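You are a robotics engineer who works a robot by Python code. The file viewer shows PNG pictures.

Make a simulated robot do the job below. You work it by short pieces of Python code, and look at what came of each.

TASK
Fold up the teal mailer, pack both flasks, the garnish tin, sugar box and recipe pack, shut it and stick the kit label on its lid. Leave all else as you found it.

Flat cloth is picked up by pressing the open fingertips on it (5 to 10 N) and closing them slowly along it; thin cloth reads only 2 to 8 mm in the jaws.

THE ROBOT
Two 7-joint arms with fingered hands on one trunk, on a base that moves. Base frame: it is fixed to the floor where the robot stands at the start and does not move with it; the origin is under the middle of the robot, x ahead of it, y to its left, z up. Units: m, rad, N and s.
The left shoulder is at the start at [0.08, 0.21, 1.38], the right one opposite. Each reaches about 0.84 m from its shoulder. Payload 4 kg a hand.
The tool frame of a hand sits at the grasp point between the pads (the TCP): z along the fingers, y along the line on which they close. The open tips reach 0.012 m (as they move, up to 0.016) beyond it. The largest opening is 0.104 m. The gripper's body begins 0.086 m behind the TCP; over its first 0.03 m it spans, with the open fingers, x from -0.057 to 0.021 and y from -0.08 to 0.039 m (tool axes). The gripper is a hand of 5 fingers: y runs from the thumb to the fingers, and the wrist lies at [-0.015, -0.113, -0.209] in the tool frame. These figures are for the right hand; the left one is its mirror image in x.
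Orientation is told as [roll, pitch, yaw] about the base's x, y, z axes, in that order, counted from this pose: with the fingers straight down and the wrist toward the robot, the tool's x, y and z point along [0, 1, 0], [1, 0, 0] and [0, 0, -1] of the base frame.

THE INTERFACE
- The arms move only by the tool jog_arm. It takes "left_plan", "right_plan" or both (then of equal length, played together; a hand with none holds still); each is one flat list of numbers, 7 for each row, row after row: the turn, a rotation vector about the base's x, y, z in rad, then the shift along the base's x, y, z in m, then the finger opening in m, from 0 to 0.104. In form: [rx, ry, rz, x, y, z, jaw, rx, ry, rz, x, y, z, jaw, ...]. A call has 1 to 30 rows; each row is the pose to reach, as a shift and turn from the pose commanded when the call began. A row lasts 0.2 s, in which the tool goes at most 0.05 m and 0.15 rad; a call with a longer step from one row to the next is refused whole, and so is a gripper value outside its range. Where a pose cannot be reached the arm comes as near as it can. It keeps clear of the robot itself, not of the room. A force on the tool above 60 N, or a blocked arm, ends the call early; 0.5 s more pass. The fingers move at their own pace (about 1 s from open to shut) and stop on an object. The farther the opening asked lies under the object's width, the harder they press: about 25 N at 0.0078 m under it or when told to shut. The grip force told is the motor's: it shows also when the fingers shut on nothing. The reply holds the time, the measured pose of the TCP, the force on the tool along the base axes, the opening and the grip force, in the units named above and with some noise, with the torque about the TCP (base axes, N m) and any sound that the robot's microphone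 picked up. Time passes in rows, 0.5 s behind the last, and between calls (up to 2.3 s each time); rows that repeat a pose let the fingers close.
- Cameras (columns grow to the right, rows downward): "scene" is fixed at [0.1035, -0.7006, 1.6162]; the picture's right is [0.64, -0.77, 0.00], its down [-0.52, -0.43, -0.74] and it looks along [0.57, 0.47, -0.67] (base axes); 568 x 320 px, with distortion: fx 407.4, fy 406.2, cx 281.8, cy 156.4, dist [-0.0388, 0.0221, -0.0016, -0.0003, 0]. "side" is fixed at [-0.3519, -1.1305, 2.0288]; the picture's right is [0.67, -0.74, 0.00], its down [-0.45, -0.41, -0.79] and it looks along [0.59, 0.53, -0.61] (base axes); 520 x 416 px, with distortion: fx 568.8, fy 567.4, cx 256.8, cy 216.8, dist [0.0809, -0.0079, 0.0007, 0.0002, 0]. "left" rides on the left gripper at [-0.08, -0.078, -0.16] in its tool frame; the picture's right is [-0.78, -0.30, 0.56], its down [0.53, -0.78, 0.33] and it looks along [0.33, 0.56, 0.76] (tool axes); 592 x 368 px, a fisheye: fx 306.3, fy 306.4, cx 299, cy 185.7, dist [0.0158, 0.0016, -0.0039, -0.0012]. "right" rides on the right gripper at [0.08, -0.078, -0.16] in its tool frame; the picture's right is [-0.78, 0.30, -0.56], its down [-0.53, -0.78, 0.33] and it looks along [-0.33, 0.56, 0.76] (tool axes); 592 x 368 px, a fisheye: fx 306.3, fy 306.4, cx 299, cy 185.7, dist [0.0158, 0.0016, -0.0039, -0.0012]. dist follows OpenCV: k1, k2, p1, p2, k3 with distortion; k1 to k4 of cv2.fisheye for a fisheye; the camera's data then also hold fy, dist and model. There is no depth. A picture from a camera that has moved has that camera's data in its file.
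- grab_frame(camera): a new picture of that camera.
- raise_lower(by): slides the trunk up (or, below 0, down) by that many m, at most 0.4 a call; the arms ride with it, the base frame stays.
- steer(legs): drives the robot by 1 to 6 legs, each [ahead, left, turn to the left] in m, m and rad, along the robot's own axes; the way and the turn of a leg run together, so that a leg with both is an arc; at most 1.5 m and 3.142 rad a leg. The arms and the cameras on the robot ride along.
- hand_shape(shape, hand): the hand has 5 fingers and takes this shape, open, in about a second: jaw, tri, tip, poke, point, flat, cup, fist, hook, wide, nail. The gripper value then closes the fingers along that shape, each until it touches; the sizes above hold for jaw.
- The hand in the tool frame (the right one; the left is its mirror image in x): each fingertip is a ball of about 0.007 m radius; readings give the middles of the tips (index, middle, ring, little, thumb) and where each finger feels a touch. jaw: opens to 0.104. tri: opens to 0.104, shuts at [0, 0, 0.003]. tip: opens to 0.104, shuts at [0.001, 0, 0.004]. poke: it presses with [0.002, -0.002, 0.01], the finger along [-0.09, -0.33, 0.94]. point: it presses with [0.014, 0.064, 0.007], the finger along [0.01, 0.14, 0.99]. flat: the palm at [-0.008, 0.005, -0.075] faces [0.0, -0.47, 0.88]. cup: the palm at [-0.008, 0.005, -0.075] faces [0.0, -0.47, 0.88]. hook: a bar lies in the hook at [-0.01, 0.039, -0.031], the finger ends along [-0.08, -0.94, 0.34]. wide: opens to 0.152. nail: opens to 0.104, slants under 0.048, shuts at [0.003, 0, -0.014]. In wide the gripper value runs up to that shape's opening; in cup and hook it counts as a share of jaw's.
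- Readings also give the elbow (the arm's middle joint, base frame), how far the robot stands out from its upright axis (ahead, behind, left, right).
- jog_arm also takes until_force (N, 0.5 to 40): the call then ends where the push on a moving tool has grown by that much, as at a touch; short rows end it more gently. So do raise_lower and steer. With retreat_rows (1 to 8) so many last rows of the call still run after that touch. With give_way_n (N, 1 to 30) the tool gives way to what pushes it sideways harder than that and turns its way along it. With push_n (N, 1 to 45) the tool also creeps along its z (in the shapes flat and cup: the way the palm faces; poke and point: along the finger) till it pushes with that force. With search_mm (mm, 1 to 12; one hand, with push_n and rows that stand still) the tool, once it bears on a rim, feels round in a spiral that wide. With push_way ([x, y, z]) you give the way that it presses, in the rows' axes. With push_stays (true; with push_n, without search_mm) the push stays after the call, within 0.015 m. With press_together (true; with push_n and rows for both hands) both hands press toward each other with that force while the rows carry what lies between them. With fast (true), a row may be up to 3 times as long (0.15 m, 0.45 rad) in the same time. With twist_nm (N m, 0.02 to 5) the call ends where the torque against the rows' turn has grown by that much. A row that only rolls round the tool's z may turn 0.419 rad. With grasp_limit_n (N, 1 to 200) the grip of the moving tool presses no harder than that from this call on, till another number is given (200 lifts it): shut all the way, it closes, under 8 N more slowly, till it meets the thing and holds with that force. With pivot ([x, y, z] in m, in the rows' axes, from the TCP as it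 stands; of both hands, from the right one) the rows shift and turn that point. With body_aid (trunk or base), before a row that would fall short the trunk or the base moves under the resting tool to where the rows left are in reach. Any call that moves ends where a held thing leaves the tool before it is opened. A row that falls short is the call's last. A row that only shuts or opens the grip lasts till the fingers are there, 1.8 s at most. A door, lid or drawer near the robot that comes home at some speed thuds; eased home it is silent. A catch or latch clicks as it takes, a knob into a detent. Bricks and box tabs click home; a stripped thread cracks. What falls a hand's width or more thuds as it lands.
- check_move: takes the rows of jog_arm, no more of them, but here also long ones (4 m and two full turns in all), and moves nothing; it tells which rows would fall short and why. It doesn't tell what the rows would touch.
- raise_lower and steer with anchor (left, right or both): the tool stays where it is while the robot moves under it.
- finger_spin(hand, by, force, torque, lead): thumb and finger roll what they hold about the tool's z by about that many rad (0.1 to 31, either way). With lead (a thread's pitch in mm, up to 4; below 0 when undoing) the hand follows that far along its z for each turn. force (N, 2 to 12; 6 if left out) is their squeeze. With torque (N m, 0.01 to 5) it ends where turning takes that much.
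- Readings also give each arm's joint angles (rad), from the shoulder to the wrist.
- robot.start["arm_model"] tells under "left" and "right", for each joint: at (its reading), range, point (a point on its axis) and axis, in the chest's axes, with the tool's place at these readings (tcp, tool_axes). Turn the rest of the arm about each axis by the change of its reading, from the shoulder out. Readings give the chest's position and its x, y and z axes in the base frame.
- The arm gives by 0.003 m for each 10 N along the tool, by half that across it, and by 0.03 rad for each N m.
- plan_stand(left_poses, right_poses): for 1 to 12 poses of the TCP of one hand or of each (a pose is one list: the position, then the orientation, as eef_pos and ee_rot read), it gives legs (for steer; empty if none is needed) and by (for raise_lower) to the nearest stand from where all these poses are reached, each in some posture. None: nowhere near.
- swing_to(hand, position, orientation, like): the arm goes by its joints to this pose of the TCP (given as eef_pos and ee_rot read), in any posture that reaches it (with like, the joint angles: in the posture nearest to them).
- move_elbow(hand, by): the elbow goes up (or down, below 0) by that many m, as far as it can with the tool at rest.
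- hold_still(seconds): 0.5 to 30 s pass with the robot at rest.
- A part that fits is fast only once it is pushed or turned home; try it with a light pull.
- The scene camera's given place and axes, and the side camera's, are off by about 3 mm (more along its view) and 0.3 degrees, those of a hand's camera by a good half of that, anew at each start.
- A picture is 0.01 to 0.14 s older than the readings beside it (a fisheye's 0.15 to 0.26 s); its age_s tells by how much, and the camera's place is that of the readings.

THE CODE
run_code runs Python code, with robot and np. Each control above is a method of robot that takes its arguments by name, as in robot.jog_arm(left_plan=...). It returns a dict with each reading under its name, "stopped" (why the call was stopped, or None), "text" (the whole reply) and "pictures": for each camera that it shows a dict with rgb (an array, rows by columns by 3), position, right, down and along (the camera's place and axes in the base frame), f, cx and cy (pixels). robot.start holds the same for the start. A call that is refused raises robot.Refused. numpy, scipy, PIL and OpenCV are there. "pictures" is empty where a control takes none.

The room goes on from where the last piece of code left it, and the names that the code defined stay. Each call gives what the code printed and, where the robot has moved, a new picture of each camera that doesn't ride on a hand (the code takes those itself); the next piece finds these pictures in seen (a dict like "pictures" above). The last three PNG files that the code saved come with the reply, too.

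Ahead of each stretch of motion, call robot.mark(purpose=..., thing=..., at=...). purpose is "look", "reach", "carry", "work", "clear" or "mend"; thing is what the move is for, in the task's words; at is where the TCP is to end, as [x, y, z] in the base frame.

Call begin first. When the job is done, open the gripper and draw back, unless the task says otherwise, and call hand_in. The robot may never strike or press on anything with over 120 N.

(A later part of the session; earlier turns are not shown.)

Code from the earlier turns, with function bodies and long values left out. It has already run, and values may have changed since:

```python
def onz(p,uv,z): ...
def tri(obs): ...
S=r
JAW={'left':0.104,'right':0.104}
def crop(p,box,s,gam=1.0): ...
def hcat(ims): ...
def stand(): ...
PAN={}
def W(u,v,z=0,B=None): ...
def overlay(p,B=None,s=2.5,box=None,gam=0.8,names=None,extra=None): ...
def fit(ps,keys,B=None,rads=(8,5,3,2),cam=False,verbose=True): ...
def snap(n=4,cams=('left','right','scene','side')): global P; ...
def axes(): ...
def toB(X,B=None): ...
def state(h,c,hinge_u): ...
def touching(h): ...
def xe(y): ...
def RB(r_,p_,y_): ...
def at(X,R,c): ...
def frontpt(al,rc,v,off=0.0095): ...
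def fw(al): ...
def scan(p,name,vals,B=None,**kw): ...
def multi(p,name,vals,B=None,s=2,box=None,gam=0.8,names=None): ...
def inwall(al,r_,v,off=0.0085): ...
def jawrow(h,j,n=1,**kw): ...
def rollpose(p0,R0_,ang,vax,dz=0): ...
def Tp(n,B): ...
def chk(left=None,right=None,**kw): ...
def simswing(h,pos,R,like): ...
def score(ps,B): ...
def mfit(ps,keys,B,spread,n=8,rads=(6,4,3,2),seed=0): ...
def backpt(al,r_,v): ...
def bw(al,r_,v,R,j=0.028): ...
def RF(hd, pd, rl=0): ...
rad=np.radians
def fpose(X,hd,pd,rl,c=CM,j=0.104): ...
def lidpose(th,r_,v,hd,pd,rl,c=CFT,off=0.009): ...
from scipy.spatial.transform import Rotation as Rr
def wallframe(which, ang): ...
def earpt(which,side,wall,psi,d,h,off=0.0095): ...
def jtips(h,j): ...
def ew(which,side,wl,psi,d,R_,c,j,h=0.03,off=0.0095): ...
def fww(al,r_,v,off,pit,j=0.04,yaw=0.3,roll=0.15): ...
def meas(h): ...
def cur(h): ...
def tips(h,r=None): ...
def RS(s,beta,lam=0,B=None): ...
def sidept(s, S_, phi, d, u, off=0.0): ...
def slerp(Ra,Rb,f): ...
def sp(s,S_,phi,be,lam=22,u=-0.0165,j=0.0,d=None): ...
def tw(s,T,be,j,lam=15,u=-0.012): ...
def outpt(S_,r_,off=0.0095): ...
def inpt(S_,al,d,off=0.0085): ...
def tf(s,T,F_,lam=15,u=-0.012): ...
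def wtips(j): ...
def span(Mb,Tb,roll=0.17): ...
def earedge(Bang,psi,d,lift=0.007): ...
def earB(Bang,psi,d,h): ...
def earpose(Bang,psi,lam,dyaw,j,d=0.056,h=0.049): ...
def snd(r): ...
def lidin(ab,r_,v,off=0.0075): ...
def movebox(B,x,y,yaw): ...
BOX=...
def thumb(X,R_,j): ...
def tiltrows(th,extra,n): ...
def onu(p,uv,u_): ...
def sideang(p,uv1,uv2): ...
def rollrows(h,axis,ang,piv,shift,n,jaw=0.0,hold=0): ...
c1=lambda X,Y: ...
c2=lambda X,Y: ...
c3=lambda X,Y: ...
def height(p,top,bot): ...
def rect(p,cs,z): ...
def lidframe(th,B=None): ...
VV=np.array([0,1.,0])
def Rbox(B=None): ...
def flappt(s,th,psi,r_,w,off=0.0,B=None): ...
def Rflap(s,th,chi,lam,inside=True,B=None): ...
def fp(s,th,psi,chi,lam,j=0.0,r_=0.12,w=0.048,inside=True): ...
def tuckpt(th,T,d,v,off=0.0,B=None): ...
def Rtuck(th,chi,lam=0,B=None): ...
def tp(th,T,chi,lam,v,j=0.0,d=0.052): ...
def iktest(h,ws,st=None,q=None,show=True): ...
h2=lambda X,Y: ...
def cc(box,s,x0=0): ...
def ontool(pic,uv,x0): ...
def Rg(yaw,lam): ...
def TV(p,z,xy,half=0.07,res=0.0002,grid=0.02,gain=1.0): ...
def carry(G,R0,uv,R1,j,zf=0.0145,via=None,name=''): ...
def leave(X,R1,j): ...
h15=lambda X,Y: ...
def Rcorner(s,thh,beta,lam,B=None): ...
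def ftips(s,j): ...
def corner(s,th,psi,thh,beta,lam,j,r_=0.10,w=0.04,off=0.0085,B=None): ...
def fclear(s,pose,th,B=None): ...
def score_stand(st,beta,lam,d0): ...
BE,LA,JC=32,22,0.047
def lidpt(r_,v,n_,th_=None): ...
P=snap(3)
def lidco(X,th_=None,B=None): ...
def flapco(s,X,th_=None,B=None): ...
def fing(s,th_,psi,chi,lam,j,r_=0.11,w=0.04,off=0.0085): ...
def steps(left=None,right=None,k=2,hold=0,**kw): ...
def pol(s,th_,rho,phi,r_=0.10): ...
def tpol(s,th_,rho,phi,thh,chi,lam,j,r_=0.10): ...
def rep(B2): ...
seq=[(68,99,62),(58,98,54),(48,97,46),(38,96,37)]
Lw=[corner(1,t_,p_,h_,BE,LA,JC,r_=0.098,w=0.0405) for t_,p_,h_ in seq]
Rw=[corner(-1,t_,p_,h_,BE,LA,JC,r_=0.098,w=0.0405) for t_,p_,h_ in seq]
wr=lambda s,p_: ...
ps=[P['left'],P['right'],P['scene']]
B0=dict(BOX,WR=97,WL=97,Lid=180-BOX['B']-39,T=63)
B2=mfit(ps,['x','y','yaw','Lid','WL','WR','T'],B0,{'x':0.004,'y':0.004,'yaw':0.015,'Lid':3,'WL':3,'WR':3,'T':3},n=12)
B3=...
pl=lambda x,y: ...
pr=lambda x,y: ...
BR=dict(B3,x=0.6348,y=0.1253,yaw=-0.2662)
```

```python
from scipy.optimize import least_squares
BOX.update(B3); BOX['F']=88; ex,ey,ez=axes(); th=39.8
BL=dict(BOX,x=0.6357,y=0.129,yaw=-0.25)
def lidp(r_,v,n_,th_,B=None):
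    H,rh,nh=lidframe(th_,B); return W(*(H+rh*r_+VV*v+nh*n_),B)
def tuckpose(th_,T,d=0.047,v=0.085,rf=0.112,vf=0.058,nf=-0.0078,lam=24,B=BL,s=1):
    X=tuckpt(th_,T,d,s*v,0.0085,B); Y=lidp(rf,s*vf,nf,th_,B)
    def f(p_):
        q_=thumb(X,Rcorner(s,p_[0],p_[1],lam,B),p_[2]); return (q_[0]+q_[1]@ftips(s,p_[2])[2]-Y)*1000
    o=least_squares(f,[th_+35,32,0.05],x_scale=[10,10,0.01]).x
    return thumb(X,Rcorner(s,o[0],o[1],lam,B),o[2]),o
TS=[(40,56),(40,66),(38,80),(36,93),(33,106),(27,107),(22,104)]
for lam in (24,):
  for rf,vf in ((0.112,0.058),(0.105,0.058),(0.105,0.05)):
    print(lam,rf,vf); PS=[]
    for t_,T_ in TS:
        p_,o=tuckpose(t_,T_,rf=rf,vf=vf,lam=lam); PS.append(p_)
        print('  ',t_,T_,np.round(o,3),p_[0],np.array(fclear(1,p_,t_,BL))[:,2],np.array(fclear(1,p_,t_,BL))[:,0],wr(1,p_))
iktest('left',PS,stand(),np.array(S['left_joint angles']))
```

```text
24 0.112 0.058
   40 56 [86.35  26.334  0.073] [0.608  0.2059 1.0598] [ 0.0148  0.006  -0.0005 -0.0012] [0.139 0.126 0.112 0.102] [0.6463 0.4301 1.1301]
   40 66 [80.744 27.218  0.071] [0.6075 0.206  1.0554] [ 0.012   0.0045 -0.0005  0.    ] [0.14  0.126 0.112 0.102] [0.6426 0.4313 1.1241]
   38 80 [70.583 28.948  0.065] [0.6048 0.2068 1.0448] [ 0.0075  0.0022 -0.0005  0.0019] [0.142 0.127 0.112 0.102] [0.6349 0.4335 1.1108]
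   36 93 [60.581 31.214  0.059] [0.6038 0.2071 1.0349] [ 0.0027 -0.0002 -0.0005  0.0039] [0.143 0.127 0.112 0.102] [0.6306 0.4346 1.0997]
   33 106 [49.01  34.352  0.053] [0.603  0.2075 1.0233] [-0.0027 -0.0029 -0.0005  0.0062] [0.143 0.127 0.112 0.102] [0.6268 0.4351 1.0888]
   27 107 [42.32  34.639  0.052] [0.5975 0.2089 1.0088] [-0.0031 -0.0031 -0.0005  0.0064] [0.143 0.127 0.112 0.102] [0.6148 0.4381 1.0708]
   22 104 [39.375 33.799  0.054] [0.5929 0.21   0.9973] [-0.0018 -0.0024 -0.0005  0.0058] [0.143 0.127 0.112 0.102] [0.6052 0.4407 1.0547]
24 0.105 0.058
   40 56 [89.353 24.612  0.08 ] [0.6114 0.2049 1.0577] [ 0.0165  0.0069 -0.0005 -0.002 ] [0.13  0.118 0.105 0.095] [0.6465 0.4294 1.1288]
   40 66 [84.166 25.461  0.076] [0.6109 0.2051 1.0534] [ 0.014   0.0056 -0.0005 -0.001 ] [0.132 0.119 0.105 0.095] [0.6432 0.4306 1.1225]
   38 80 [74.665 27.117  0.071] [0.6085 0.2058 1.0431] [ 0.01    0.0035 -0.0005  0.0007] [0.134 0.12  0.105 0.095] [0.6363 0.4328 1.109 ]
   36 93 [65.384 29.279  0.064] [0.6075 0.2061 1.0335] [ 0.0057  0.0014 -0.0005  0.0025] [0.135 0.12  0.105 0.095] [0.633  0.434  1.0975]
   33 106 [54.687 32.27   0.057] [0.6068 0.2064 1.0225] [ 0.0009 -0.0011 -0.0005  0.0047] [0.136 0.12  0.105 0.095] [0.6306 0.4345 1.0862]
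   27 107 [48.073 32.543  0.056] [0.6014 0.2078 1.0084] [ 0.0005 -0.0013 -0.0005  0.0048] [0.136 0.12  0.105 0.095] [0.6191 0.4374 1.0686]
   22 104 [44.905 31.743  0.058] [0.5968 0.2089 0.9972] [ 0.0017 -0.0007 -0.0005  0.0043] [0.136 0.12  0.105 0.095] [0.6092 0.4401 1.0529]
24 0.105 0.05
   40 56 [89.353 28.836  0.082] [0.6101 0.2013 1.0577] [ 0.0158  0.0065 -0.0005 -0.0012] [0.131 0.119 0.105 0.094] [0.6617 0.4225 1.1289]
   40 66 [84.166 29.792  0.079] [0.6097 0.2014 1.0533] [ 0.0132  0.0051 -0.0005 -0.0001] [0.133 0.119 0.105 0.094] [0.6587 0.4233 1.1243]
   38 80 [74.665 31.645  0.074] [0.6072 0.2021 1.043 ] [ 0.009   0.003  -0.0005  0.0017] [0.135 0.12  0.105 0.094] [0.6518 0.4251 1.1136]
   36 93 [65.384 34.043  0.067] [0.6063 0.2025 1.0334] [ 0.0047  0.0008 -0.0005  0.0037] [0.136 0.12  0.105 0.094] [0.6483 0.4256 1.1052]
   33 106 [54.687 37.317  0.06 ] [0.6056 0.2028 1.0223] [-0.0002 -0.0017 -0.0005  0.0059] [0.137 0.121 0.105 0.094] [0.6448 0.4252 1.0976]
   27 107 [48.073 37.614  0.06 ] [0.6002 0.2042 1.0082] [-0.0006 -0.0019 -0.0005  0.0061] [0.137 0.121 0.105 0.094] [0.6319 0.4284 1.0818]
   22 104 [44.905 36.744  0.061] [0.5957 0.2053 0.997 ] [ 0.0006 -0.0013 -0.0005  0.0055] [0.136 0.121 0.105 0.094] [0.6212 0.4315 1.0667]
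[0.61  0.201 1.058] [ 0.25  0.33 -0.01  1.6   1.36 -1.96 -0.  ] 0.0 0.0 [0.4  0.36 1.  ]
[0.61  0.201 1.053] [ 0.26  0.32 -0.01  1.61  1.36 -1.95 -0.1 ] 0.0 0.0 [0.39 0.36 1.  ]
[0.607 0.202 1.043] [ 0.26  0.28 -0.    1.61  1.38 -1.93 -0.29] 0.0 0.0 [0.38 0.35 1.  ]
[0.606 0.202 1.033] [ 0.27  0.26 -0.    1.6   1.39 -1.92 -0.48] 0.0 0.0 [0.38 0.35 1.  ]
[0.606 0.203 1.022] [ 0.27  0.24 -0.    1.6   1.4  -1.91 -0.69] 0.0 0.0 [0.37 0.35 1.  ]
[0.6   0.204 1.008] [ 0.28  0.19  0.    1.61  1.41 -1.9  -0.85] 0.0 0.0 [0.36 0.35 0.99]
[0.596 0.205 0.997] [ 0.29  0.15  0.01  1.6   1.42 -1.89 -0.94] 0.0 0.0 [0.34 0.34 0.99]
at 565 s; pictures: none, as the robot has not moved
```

```python
BRt=dict(BOX,x=0.635,y=0.1253,yaw=-0.262)
def tuckpose(th_,T,d=0.047,v=0.085,rf=0.10,vf=0.056,c=-0.0008,lam=30,B=BL,s=1):
    X=tuckpt(th_,T,d,s*v,0.0085,B); H,rh,nh=lidframe(th_,B)
    def f(p_):
        q_=thumb(X,Rcorner(s,p_[0],p_[1],lam,B),p_[2]); co=np.array([lidco(q_[0]+q_[1]@t_,th_,B) for t_ in ftips(s,p_[2])])
        return np.array([co[2,0]-rf,s*co[2,1]-vf,(-co[:,2]-0.0083).min()-c])*1000
    o=least_squares(f,[th_+35,32,0.05],x_scale=[10,10,0.01]).x
    return thumb(X,Rcorner(s,o[0],o[1],lam,B),o[2]),o
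def holdpose(s,th_,r_,v,thh,beta,lam,j,c=0.0,B=None):
    R_=Rcorner(s,thh,beta,lam,B); p_=at(lidp(r_,s*v,-0.0083,th_,B),R_,ftips(s,j)[0])
    m=min(-lidco(p_+R_@t_,th_,B)[2]-0.0083 for t_ in ftips(s,j))
    return (p_+(c-m)*(lidp(0,0,-1,th_,B)-lidp(0,0,0,th_,B)),R_,j)
def thumbB(p_,B=None): return toB(p_[0]+p_[1]@np.array([0,-(p_[2]/2+0.008),0.003]),B)
PS=[]
for t_,T_ in TS:
    p_,o=tuckpose(t_,T_); PS.append(p_)
    print('  ',t_,T_,np.round(o,3),p_[0],np.array(fclear(1,p_,t_,BL))[:,2],np.array(fclear(1,p_,t_,BL))[:,0],thumbB(p_,BL))
iktest('left',PS,stand(),np.array(S['left_joint angles']))
print([np.round(lidco(t_,th,BRt),4) for t_ in tips('right')])
HS=[holdpose(-1,t_,0.103,0.083,h_,b_,22,j_,0.0,BRt) for t_,h_,b_,j_ in ((40,37,32,0.047),(40,40,42,0.05),(40,42,52,0.06),(33,38,52,0.06),(22,32,52,0.06),(10,26,52,0.06),(0,22,52,0.06))]
for p_,t_ in zip(HS,(40,40,40,33,22,10,0)): print(p_[0],np.array(fclear(-1,p_,t_,BRt))[:,2],thumbB(p_,BRt))
print(cur('right')[0])
iktest('right',HS,stand(),np.array(S['right_joint angles']))
```

```text
40 56 [92.298 25.869  0.085] [0.6126 0.2024 1.0556] [ 0.015   0.006  -0.0007 -0.0008] [0.125 0.113 0.1   0.091] [-0.087  0.085  0.173]
   40 66 [87.476 26.777  0.081] [0.6122 0.2025 1.0513] [ 0.0126  0.0046 -0.0008  0.    ] [0.126 0.113 0.1   0.091] [-0.0854  0.085   0.1648]
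   38 80 [78.47  28.508  0.075] [0.6099 0.2032 1.0411] [ 0.0089  0.0028 -0.0008  0.0015] [0.128 0.114 0.1   0.091] [-0.0835  0.085   0.1483]
   36 93 [69.749 30.751  0.069] [0.6092 0.2035 1.0317] [ 0.005   0.0008 -0.0008  0.0031] [0.129 0.115 0.1   0.091] [-0.079   0.085   0.1343]
   33 106 [59.522 33.621  0.061] [0.6088 0.2037 1.0211] [ 0.0012 -0.0008 -0.0001  0.0057] [0.13  0.115 0.1   0.091] [-0.0728  0.085   0.1198]
   27 107 [52.907 33.836  0.061] [0.6035 0.2051 1.0074] [ 0.001  -0.0008  0.0001  0.006 ] [0.13  0.115 0.1   0.091] [-0.0757  0.085   0.1031]
   22 104 [49.749 33.203  0.062] [0.5989 0.2062 0.9963] [ 0.0016 -0.0008 -0.0005  0.005 ] [0.13  0.115 0.1   0.091] [-0.0799  0.085   0.09  ]
[0.613 0.202 1.056] [ 0.25  0.33 -0.01  1.68  1.27 -1.95  0.03] 0.0 0.0 [0.4  0.36 1.  ]
[0.612 0.203 1.051] [ 0.25  0.31 -0.    1.69  1.28 -1.93 -0.06] 0.0 0.0 [0.39 0.35 1.  ]
[0.61  0.203 1.041] [ 0.26  0.26  0.    1.69  1.3  -1.9  -0.24] 0.0 0.0 [0.38 0.35 1.  ]
[0.609 0.203 1.032] [ 0.27  0.23  0.01  1.69  1.32 -1.87 -0.43] 0.0 0.0 [0.37 0.35 1.  ]
[0.609 0.204 1.021] [ 0.27  0.2   0.01  1.68  1.35 -1.86 -0.64] 0.0 0.0 [0.36 0.35 0.99]
[0.603 0.205 1.007] [ 0.29  0.14  0.02  1.68  1.37 -1.83 -0.8 ] 0.0 0.0 [0.34 0.34 0.99]
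[0.599 0.206 0.996] [ 0.29  0.09  0.03  1.68  1.38 -1.82 -0.9 ] 0.0 0.0 [0.33 0.34 0.99]
[array([ 0.1028, -0.0824, -0.0104]), array([ 0.0863, -0.0878, -0.0143]), array([ 0.0732, -0.0951, -0.0206]), array([ 0.0646, -0.1088, -0.0315]), array([ 0.0945, -0.1181,  0.0408])]
[0.6057 0.0253 1.0112] [-0.      0.0044  0.0111  0.0199] [-0.0185 -0.1185  0.105 ]
[0.6053 0.0206 1.014 ] [-0.      0.0046  0.0117  0.0226] [-0.0177 -0.1289  0.11  ]
[0.604  0.0137 1.0156] [-0.      0.0048  0.0125  0.0252] [-0.0174 -0.1441  0.1128]
[0.5971 0.0156 1.0055] [0.     0.004  0.0109 0.0232] [-0.0231 -0.1441  0.1016]
[0.5886 0.0178 0.988 ] [-0.      0.0026  0.0082  0.0196] [-0.0296 -0.1441  0.0827]
[0.5831 0.0193 0.9672] [0.     0.0009 0.0048 0.015 ] [-0.0329 -0.1441  0.0607]
[0.5814 0.0198 0.95  ] [ 0.0008 -0.      0.0022  0.0112] [-0.033  -0.1441  0.0429]
[0.6075 0.0255 1.012 ]
[0.606 0.025 1.011] [ 0.55 -0.23 -0.03  1.91  1.47 -1.52 -1.05] 0.0 0.0 [ 0.24 -0.04  1.01]
[0.605 0.021 1.014] [ 0.53 -0.1  -0.04  1.93  1.35 -1.64 -0.89] 0.0 0.0 [ 0.28 -0.06  1.  ]
[0.604 0.014 1.016] [ 0.5   0.04 -0.07  1.91  1.26 -1.78 -0.79] 0.0 0.0 [ 0.31 -0.08  0.99]
[0.597 0.016 1.005] [ 0.51 -0.03 -0.06  1.94  1.25 -1.76 -0.9 ] 0.0 0.0 [ 0.3  -0.07  0.99]
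[0.589 0.018 0.988] [ 0.52 -0.12 -0.05  1.96  1.24 -1.71 -1.08] 0.0 0.0 [ 0.27 -0.06  1.  ]
[0.583 0.019 0.967] [ 0.53 -0.21 -0.04  1.94  1.24 -1.66 -1.27] 0.0 0.0 [ 0.25 -0.04  1.  ]
[0.581 0.02  0.95 ] [ 0.53 -0.25 -0.03  1.91  1.25 -1.62 -1.41] 0.0 0.0 [ 0.24 -0.04  1.01]
at 565 s; pictures: none, as the robot has not moved
```

```python
upv=lidp(0,0,-1,th,BL)-lidp(0,0,0,th,BL); outv=Rbox(BL)@VV
sh=lambda p_,d_,j=None:(p_[0]+d_,p_[1],p_[2] if j is None else j)
c0=(cur('left')[0],cur('left')[1],JC)
p52=tuckpose(40,52)[0]
L1=sh(c0,upv*0.007+outv*0.014)
L3=sh(p52,upv*0.008+outv*0.055)
L2=((L1[0]+L3[0])/2+outv*0.016+upv*0.002,slerp(L1[1],L3[1],0.5),0.066)
L4=sh(p52,upv*0.005+outv*0.012)
Lw=[L1,L2,L3,L4,tuckpose(40,60)[0],tuckpose(39,70)[0],tuckpose(38,81)[0]]
for p_ in Lw: print(p_[0],np.round(p_[2],3),np.array(fclear(1,p_,40,BL))[:,2],np.round(lidco(p_[0]+p_[1]@np.array([0,-(p_[2]/2+0.008),0.003]),40,BL),3))
cr=(cur('right')[0],cur('right')[1],JC); i0=tips('right')[0]
def rhold(th_,thh,beta,j,c=0.0):
    p_=holdpose(-1,th_,0.103,0.083,thh,beta,22,j,c,BRt); return p_
d0=cr[0]-rhold(39.8,37,32,JC)[0]; print(d0)
Rw=[sh(rhold(39.8,h_,b_,j_),d0) for h_,b_,j_ in ((39,41,JC),(42,52,0.058),(42,52,0.058),(42,52,0.058),(42,52,0.058))]+[sh(rhold(39,41.5,52,0.058),d0),sh(rhold(38,41,52,0.058),d0)]
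robot.mark(purpose='work',thing='tuck flap of the mailer lid',at=Lw[-1][0].tolist())
r=steps(Lw,Rw,k=[2,4,4,2,2,2,2],hold=2)
snap()
ps=[P['left'],P['right'],P['scene']]
B0=dict(BOX,Lid=180-BOX['B']-38,T=81,WL=92,WR=92)
B2=mfit(ps,['x','y','yaw','Lid','T'],B0,{'x':0.004,'y':0.004,'yaw':0.015,'Lid':2,'T':4},n=12)
hcat([overlay(P['left'],B2,s=1.5),overlay(P['right'],B2,s=1.5)]).save('s1.png')
overlay(P['scene'],B2,s=5,box=(100,10,280,180)).save('s2.png')
rep(B2)
```

```text
[0.6671 0.2415 1.0161] 0.047 [0.007  0.0114 0.0182 0.0269] [0.094 0.131 0.035]
[0.6545 0.263  1.0414] 0.066 [0.0226 0.0197 0.0193 0.0236] [0.142 0.152 0.033]
[0.6316 0.2543 1.0636] 0.086 [0.0242 0.0147 0.0077 0.0072] [0.194 0.14  0.024]
[0.6191 0.2131 1.0613] 0.086 [0.0212 0.0117 0.0047 0.0042] [0.194 0.097 0.027]
[0.6124 0.2024 1.0538] 0.083 [ 0.014   0.0054 -0.0008 -0.0006] [0.189 0.085 0.036]
[0.6107 0.2029 1.0474] 0.08 [ 0.0094  0.0022 -0.0025 -0.0012] [0.181 0.085 0.044]
[0.61   0.2032 1.0407] 0.075 [ 0.0042 -0.0014 -0.0043 -0.0015] [0.172 0.085 0.051]
[0.0021 0.0002 0.0011]
t 569.2 stopped: None
  left [0.611  0.203  1.0409] rot [-0.943 -0.187 -0.757] F [-0.1 -0.5  2.1] T [ 0.   -0.08  0.03] op 0.0718 g 0.5 q [ 0.63  0.28 -0.43  1.7   1.4  -1.8  -0.24]
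  right [0.6059 0.0143 1.0132] rot [ 0.452 -0.483  0.84 ] F [ 0.5 -0.3 -0.3] T [-0.01  0.   -0.01] op 0.0568 g 0.1 q [ 0.49  0.03 -0.06  1.92  1.26 -1.77 -0.81]
  > left_mean force: [0.06, 0.81, 2.26]
  > left_touch: [-, [0.0152, 0.0412, 0.0104], -, [0.0439, 0.0379, -0.0094], [0.0041, -0.0373, 0.0056]]
  > right_mean force: [0.13, -0.23, 0.31]
  > left joints allow a turn about the tool's z of: [2.269, -3.665]
  > right joints allow a turn about the tool's z of: [1.745, -2.793]
  > stops so far: 3
415 {'x': 0.6337, 'y': 0.1222, 'yaw': -0.2673, 'Lid': 53.5045, 'T': 82.8075}
theta 37.29324849112127
left
   [ 0.129   0.0473 -0.0167] [   0.129    0.07  -166.264]
   [ 0.1151  0.0552 -0.0101] [   0.115    0.061 -170.453]
   [ 0.099   0.0613 -0.0106] [   0.099    0.055 -168.916]
   [ 0.0923  0.0807 -0.0077] [   0.092    0.036 -167.529]
   [0.1733 0.0878 0.0418] [  0.173   0.05  123.498]
right
   [ 0.0998 -0.0793 -0.0119] [   0.1      0.038 -161.766]
   [ 0.0835 -0.0824 -0.0164] [   0.084    0.037 -153.723]
   [ 0.0691 -0.0892 -0.0233] [   0.069    0.035 -138.487]
   [ 0.0588 -0.0971 -0.037 ] [   0.059    0.041 -116.402]
   [ 0.0969 -0.1384  0.0301] [ 0.097  0.038 52.723]
at 569 s; pictures: scene, side, s1.png, s2.png
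```

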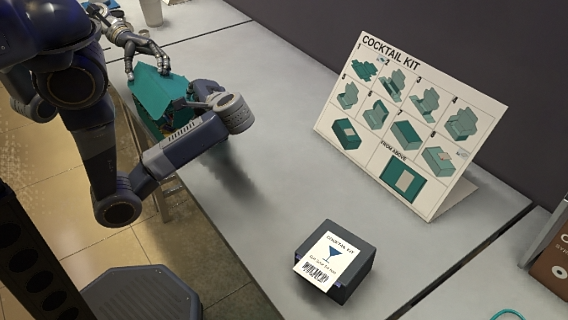

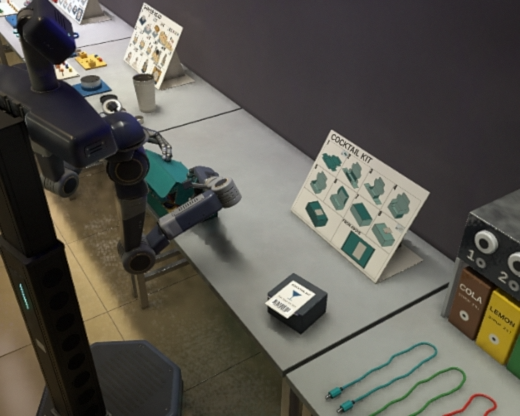

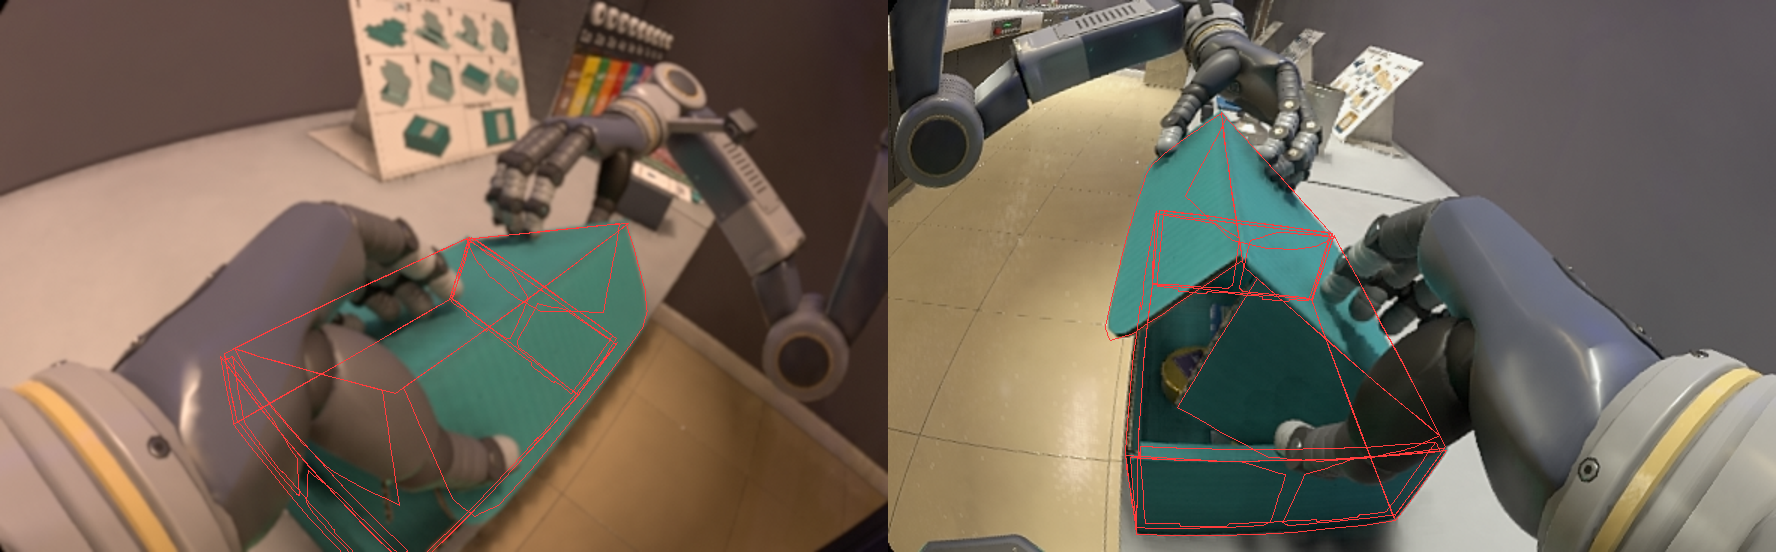

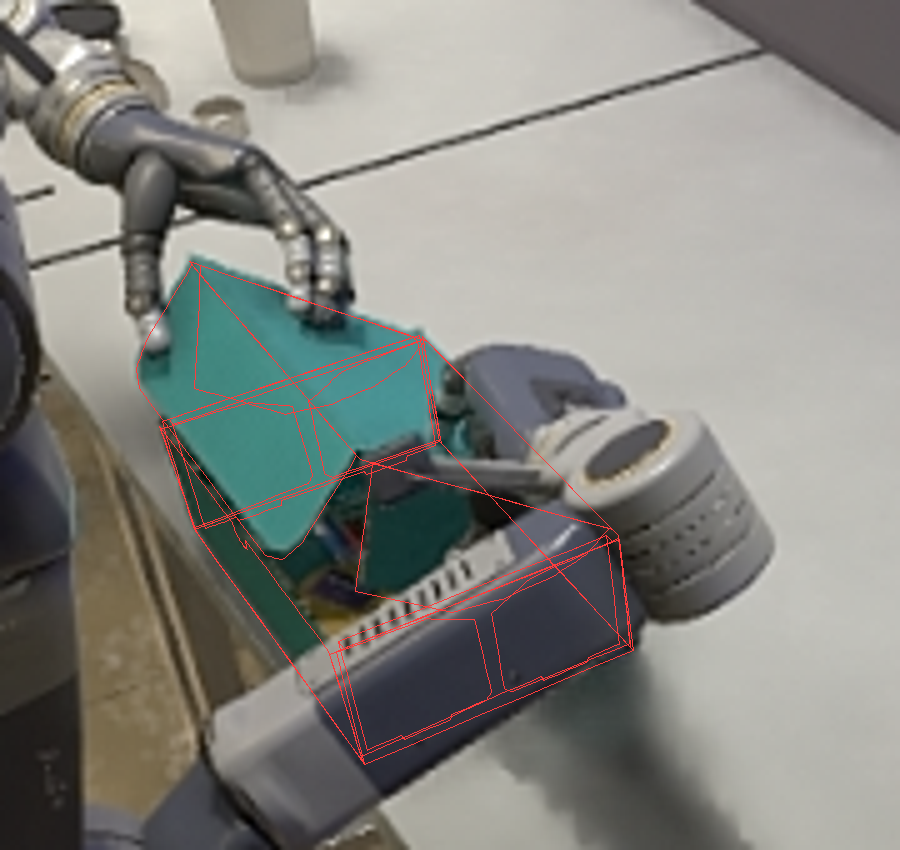

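```python
BL=dict(BL,x=0.635,y=0.126,yaw=-0.257)
TS2=[(36.5,90),(35,99),(33,107)]
Lw=[tuckpose(t_,T_,B=BL)[0] for t_,T_ in TS2]
Rw=[sh(rhold(t_,h_,52,0.058),d0*0.5) for (t_,T_),h_ in zip(TS2,(40,39,38))]
robot.mark(purpose='work',thing='tuck flap of the mailer lid',at=Lw[-1][0].tolist())
r=steps(Lw,Rw,k=2,hold=2)
snap()
ps=[P['left'],P['right'],P['scene']]
B0=dict(B2,Lid=180-BOX['B']-33,T=106)
B2=mfit(ps,['x','y','yaw','Lid','T'],B0,{'x':0.004,'y':0.004,'yaw':0.015,'Lid':2,'T':4},n=12)
hcat([overlay(P['left'],B2,s=1.5),overlay(P['right'],B2,s=1.5)]).save('s1.png')
hcat([overlay(P['right'],B2,s=4,box=(120,60,400,368)),crop(P['right'],(120,60,400,368),4,0.6)]).save('s2.png')
rep(B2)
```

```text
t 571.3 stopped: None
  left [0.6086 0.2016 1.021 ] rot [-0.725 -0.449 -0.922] F [-1.4  0.5  2.7] T [-0.08  0.01  0.06] op 0.0559 g 1.1 q [ 0.64  0.21 -0.42  1.68  1.43 -1.78 -0.64]
  right [0.5975 0.0168 1.0059] rot [ 0.397 -0.506  0.855] F [ 0.2 -0.7 -1.1] T [0.   0.02 0.  ] op 0.0568 g 0.1 q [ 0.49 -0.03 -0.05  1.96  1.25 -1.74 -0.89]
  > left_mean force: [-1.3, 0.1, 3.55]
  > left_touch: [-, [0.015, 0.0351, 0.0125], -, -, [0.0028, -0.0321, 0.003]]
  > right_mean force: [0.23, -0.21, 0.15]
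  > left joints allow a turn about the tool's z of: [2.443, -3.84]
  > right joints allow a turn about the tool's z of: [1.745, -2.967]
  > stops so far: 3
480 {'x': 0.6373, 'y': 0.1248, 'yaw': -0.2748, 'Lid': 59.9487, 'T': 97.8509}
theta 30.849071699823092
left
   [ 0.1348  0.0432 -0.0092] [   0.135    0.073 -172.742]
   [ 0.1186  0.0483 -0.0093] [   0.119    0.068 -172.114]
   [ 0.1042  0.0575 -0.0105] [   0.104    0.059 -169.73 ]
   [ 0.0917  0.0702 -0.0163] [   0.092    0.048 -160.195]
   [0.1582 0.0826 0.0419] [  0.158   0.053 128.143]
right
   [ 0.1041 -0.0826 -0.0112] [   0.104    0.035 -161.151]
   [ 0.0876 -0.0858 -0.0147] [   0.088    0.033 -153.719]
   [ 0.0728 -0.0927 -0.0207] [   0.073    0.031 -137.774]
   [ 0.0618 -0.1007 -0.0338] [   0.062    0.037 -113.714]
   [ 0.1039 -0.1417  0.031 ] [ 0.104  0.041 49.804]
at 571 s; pictures: scene, side, s1.png
```

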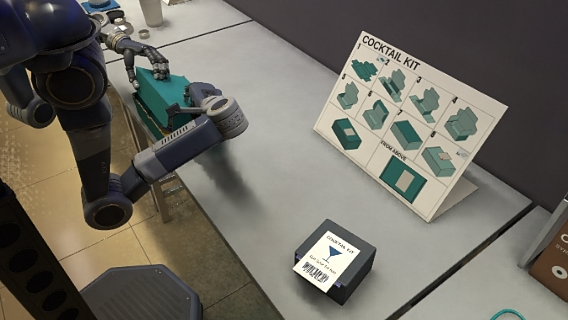

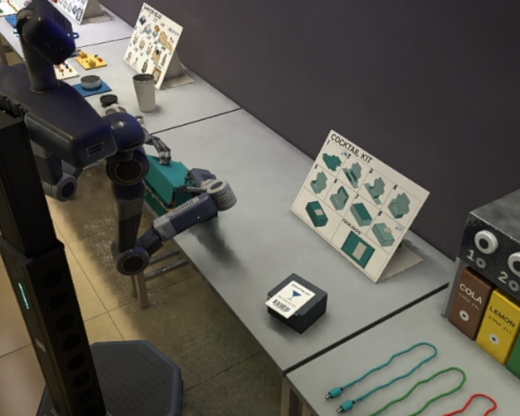

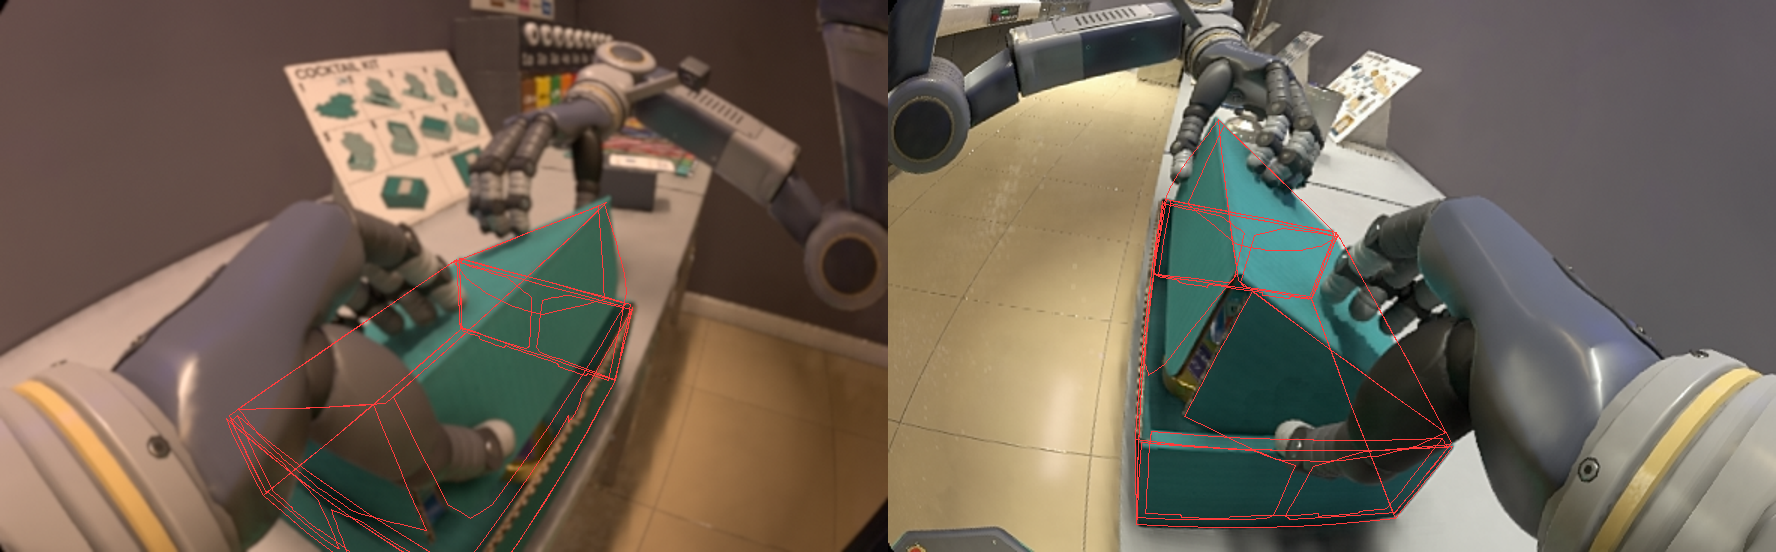

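```python
B3=dict(B2,T=106.5)
hcat([overlay(P['right'],B3,s=3,box=(140,60,400,368)),crop(P['right'],(140,60,400,368),3,0.6)]).save('s1.png')
hcat([overlay(P['left'],B3,s=3,box=(230,110,450,368)),crop(P['left'],(230,110,450,368),3,0.6)]).save('s2.png')
for t_ in (31,28,26,24,22,20):
    print(t_,[np.round(toB(tuckpt(t_,T_,0.071,0,0,B3),B3),4)[[0,2]] for T_ in (103,106.5)])
```

```text
31 [array([-0.0758,  0.09  ]), array([-0.0716,  0.0888])]
28 [array([-0.0763,  0.0818]), array([-0.0721,  0.0808])]
26 [array([-0.0764,  0.0763]), array([-0.0721,  0.0754])]
24 [array([-0.0763,  0.0708]), array([-0.072 ,  0.0701])]
22 [array([-0.076 ,  0.0653]), array([-0.0717,  0.0647])]
20 [array([-0.0755,  0.0598]), array([-0.0712,  0.0594])]
at 571 s; pictures: s1.png, s2.png
```

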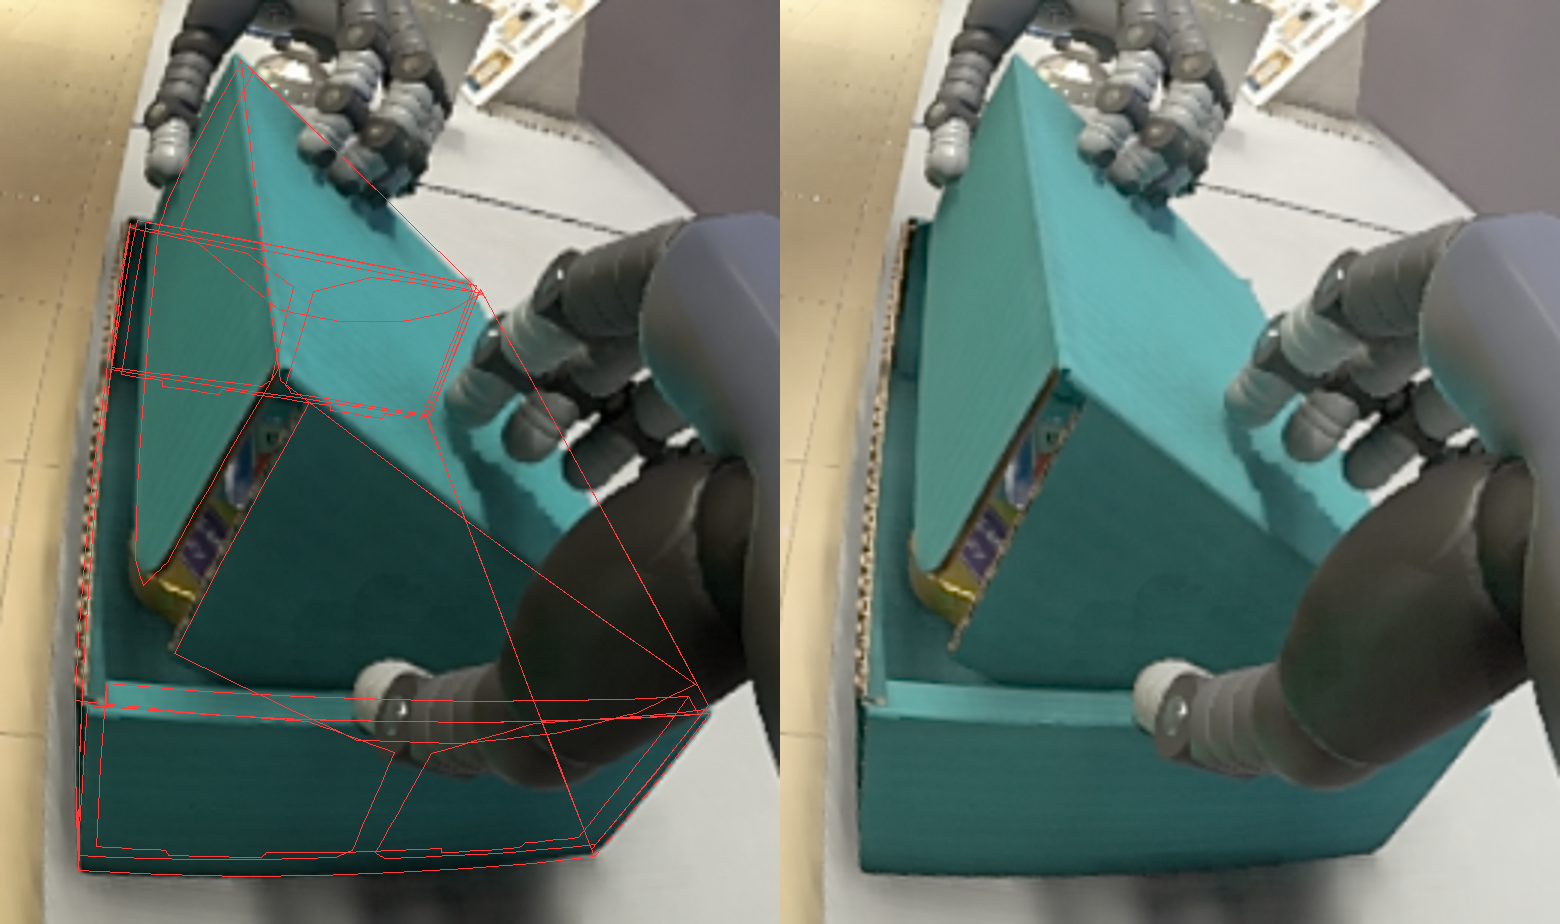

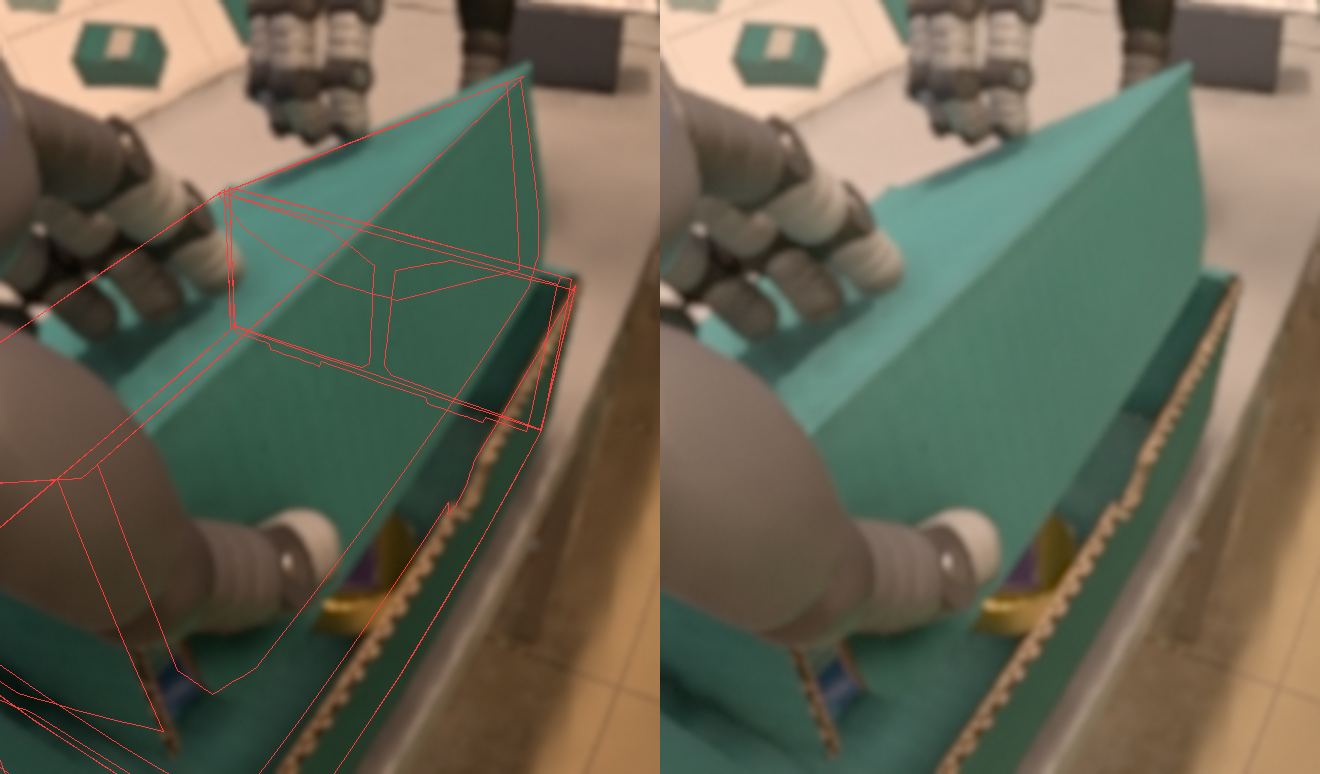

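```python
BOX.update(B3); ex,ey,ez=axes(); th=31.5
def hingerot(p_,dth,B=None):
    H=W(*lidframe(0,B)[0],B); ax=Rbox(B)@VV; Q=Rr.from_rotvec(ax*rad(dth)).as_matrix()
    return (H+Q@(p_[0]-H),Q@p_[1],p_[2])
cl_=(cur('left')[0],cur('left')[1],JAW['left'])
Lw=[hingerot(cl_,-5),hingerot(cl_,-10.5)]
print([thumbB(p_) for p_ in [cl_]+Lw], JAW)
BRt=dict(BOX)
Rw=[rhold(t_,h_,52,0.058,0.001) for t_,h_ in ((26.5,35),(21,32))]
print(cur('right')[0],[p_[0] for p_ in Rw])
robot.mark(purpose='work',thing='tuck flap of the mailer lid',at=Lw[-1][0].tolist())
r=steps(Lw,Rw,k=3,hold=2,until_force=6)
print(snd(r))
snap()
ps=[P['left'],P['right'],P['scene']]
B0=dict(B3,Lid=180-BOX['B']-21,T=106)
B2=mfit(ps,['x','y','yaw','Lid'],B0,{'x':0.003,'y':0.003,'yaw':0.01,'Lid':1.5},n=8)
hcat([overlay(P['right'],B2,s=3,box=(140,60,400,368)),crop(P['right'],(140,60,400,368),3,0.6)]).save('s1.png')
hcat([overlay(P['left'],B2,s=3,box=(200,110,450,368)),crop(P['left'],(200,110,450,368),3,0.6)]).save('s2.png')
rep(B2)
```

```text
[array([-0.0765,  0.0849,  0.1193]), array([-0.0797,  0.0849,  0.1054]), array([-0.0818,  0.0849,  0.0898])] {'left': np.float64(0.06084092349747738), 'right': 0.058}
[0.5975 0.0168 1.0059] [array([0.5935, 0.0176, 0.9968]), array([0.5897, 0.0187, 0.9878])]
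t 573.4 stopped: None
  left [0.599  0.2042 0.9955] rot [-0.598 -0.588 -0.983] F [-0.8  0.4  2.9] T [-0.05  0.03  0.03] op 0.0572 g 0.8 q [ 0.68  0.1  -0.39  1.67  1.43 -1.78 -0.92]
  right [0.5907 0.0199 0.9878] rot [ 0.286 -0.553  0.905] F [-0.4  0.4 -0.3] T [0.01 0.   0.  ] op 0.0568 g 0.0 q [ 0.5  -0.13 -0.04  1.97  1.24 -1.69 -1.07]
  > left_mean force: [-1.86, -0.64, 2.7]
  > left_touch: [-, [0.0141, 0.0359, 0.0107], -, -, [0.0031, -0.0341, 0.0022]]
  > right_mean force: [0.04, 0.31, -0.32]
  > left joints allow a turn about the tool's z of: [2.443, -1.92]
  > right joints allow a turn about the tool's z of: [0.873, -0.698]
  > stops so far: 3
[]
509 {'x': 0.6331, 'y': 0.1231, 'yaw': -0.2644, 'Lid': 70.4579}
theta 20.339889983908947
left
   [ 0.1305  0.0453 -0.0109] [   0.13     0.071 -171.188]
   [ 0.1151  0.0512 -0.0097] [   0.115    0.065 -171.458]
   [ 0.1006  0.0603 -0.0108] [   0.101    0.056 -168.942]
   [ 0.0879  0.073  -0.0165] [   0.088    0.046 -158.772]
   [0.1562 0.0878 0.0424] [  0.156   0.051 123.19 ]
right
   [ 0.1001 -0.0787 -0.0117] [   0.1      0.039 -162.411]
   [ 0.0834 -0.0821 -0.0138] [   0.083    0.036 -157.523]
   [ 0.0683 -0.0893 -0.0186] [   0.068    0.032 -144.603]
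   [ 0.0564 -0.0976 -0.0307] [   0.056    0.036 -120.279]
   [ 0.1039 -0.1373  0.031 ] [ 0.104  0.038 54.879]
at 573 s; pictures: scene, side, s1.png, s2.png
```

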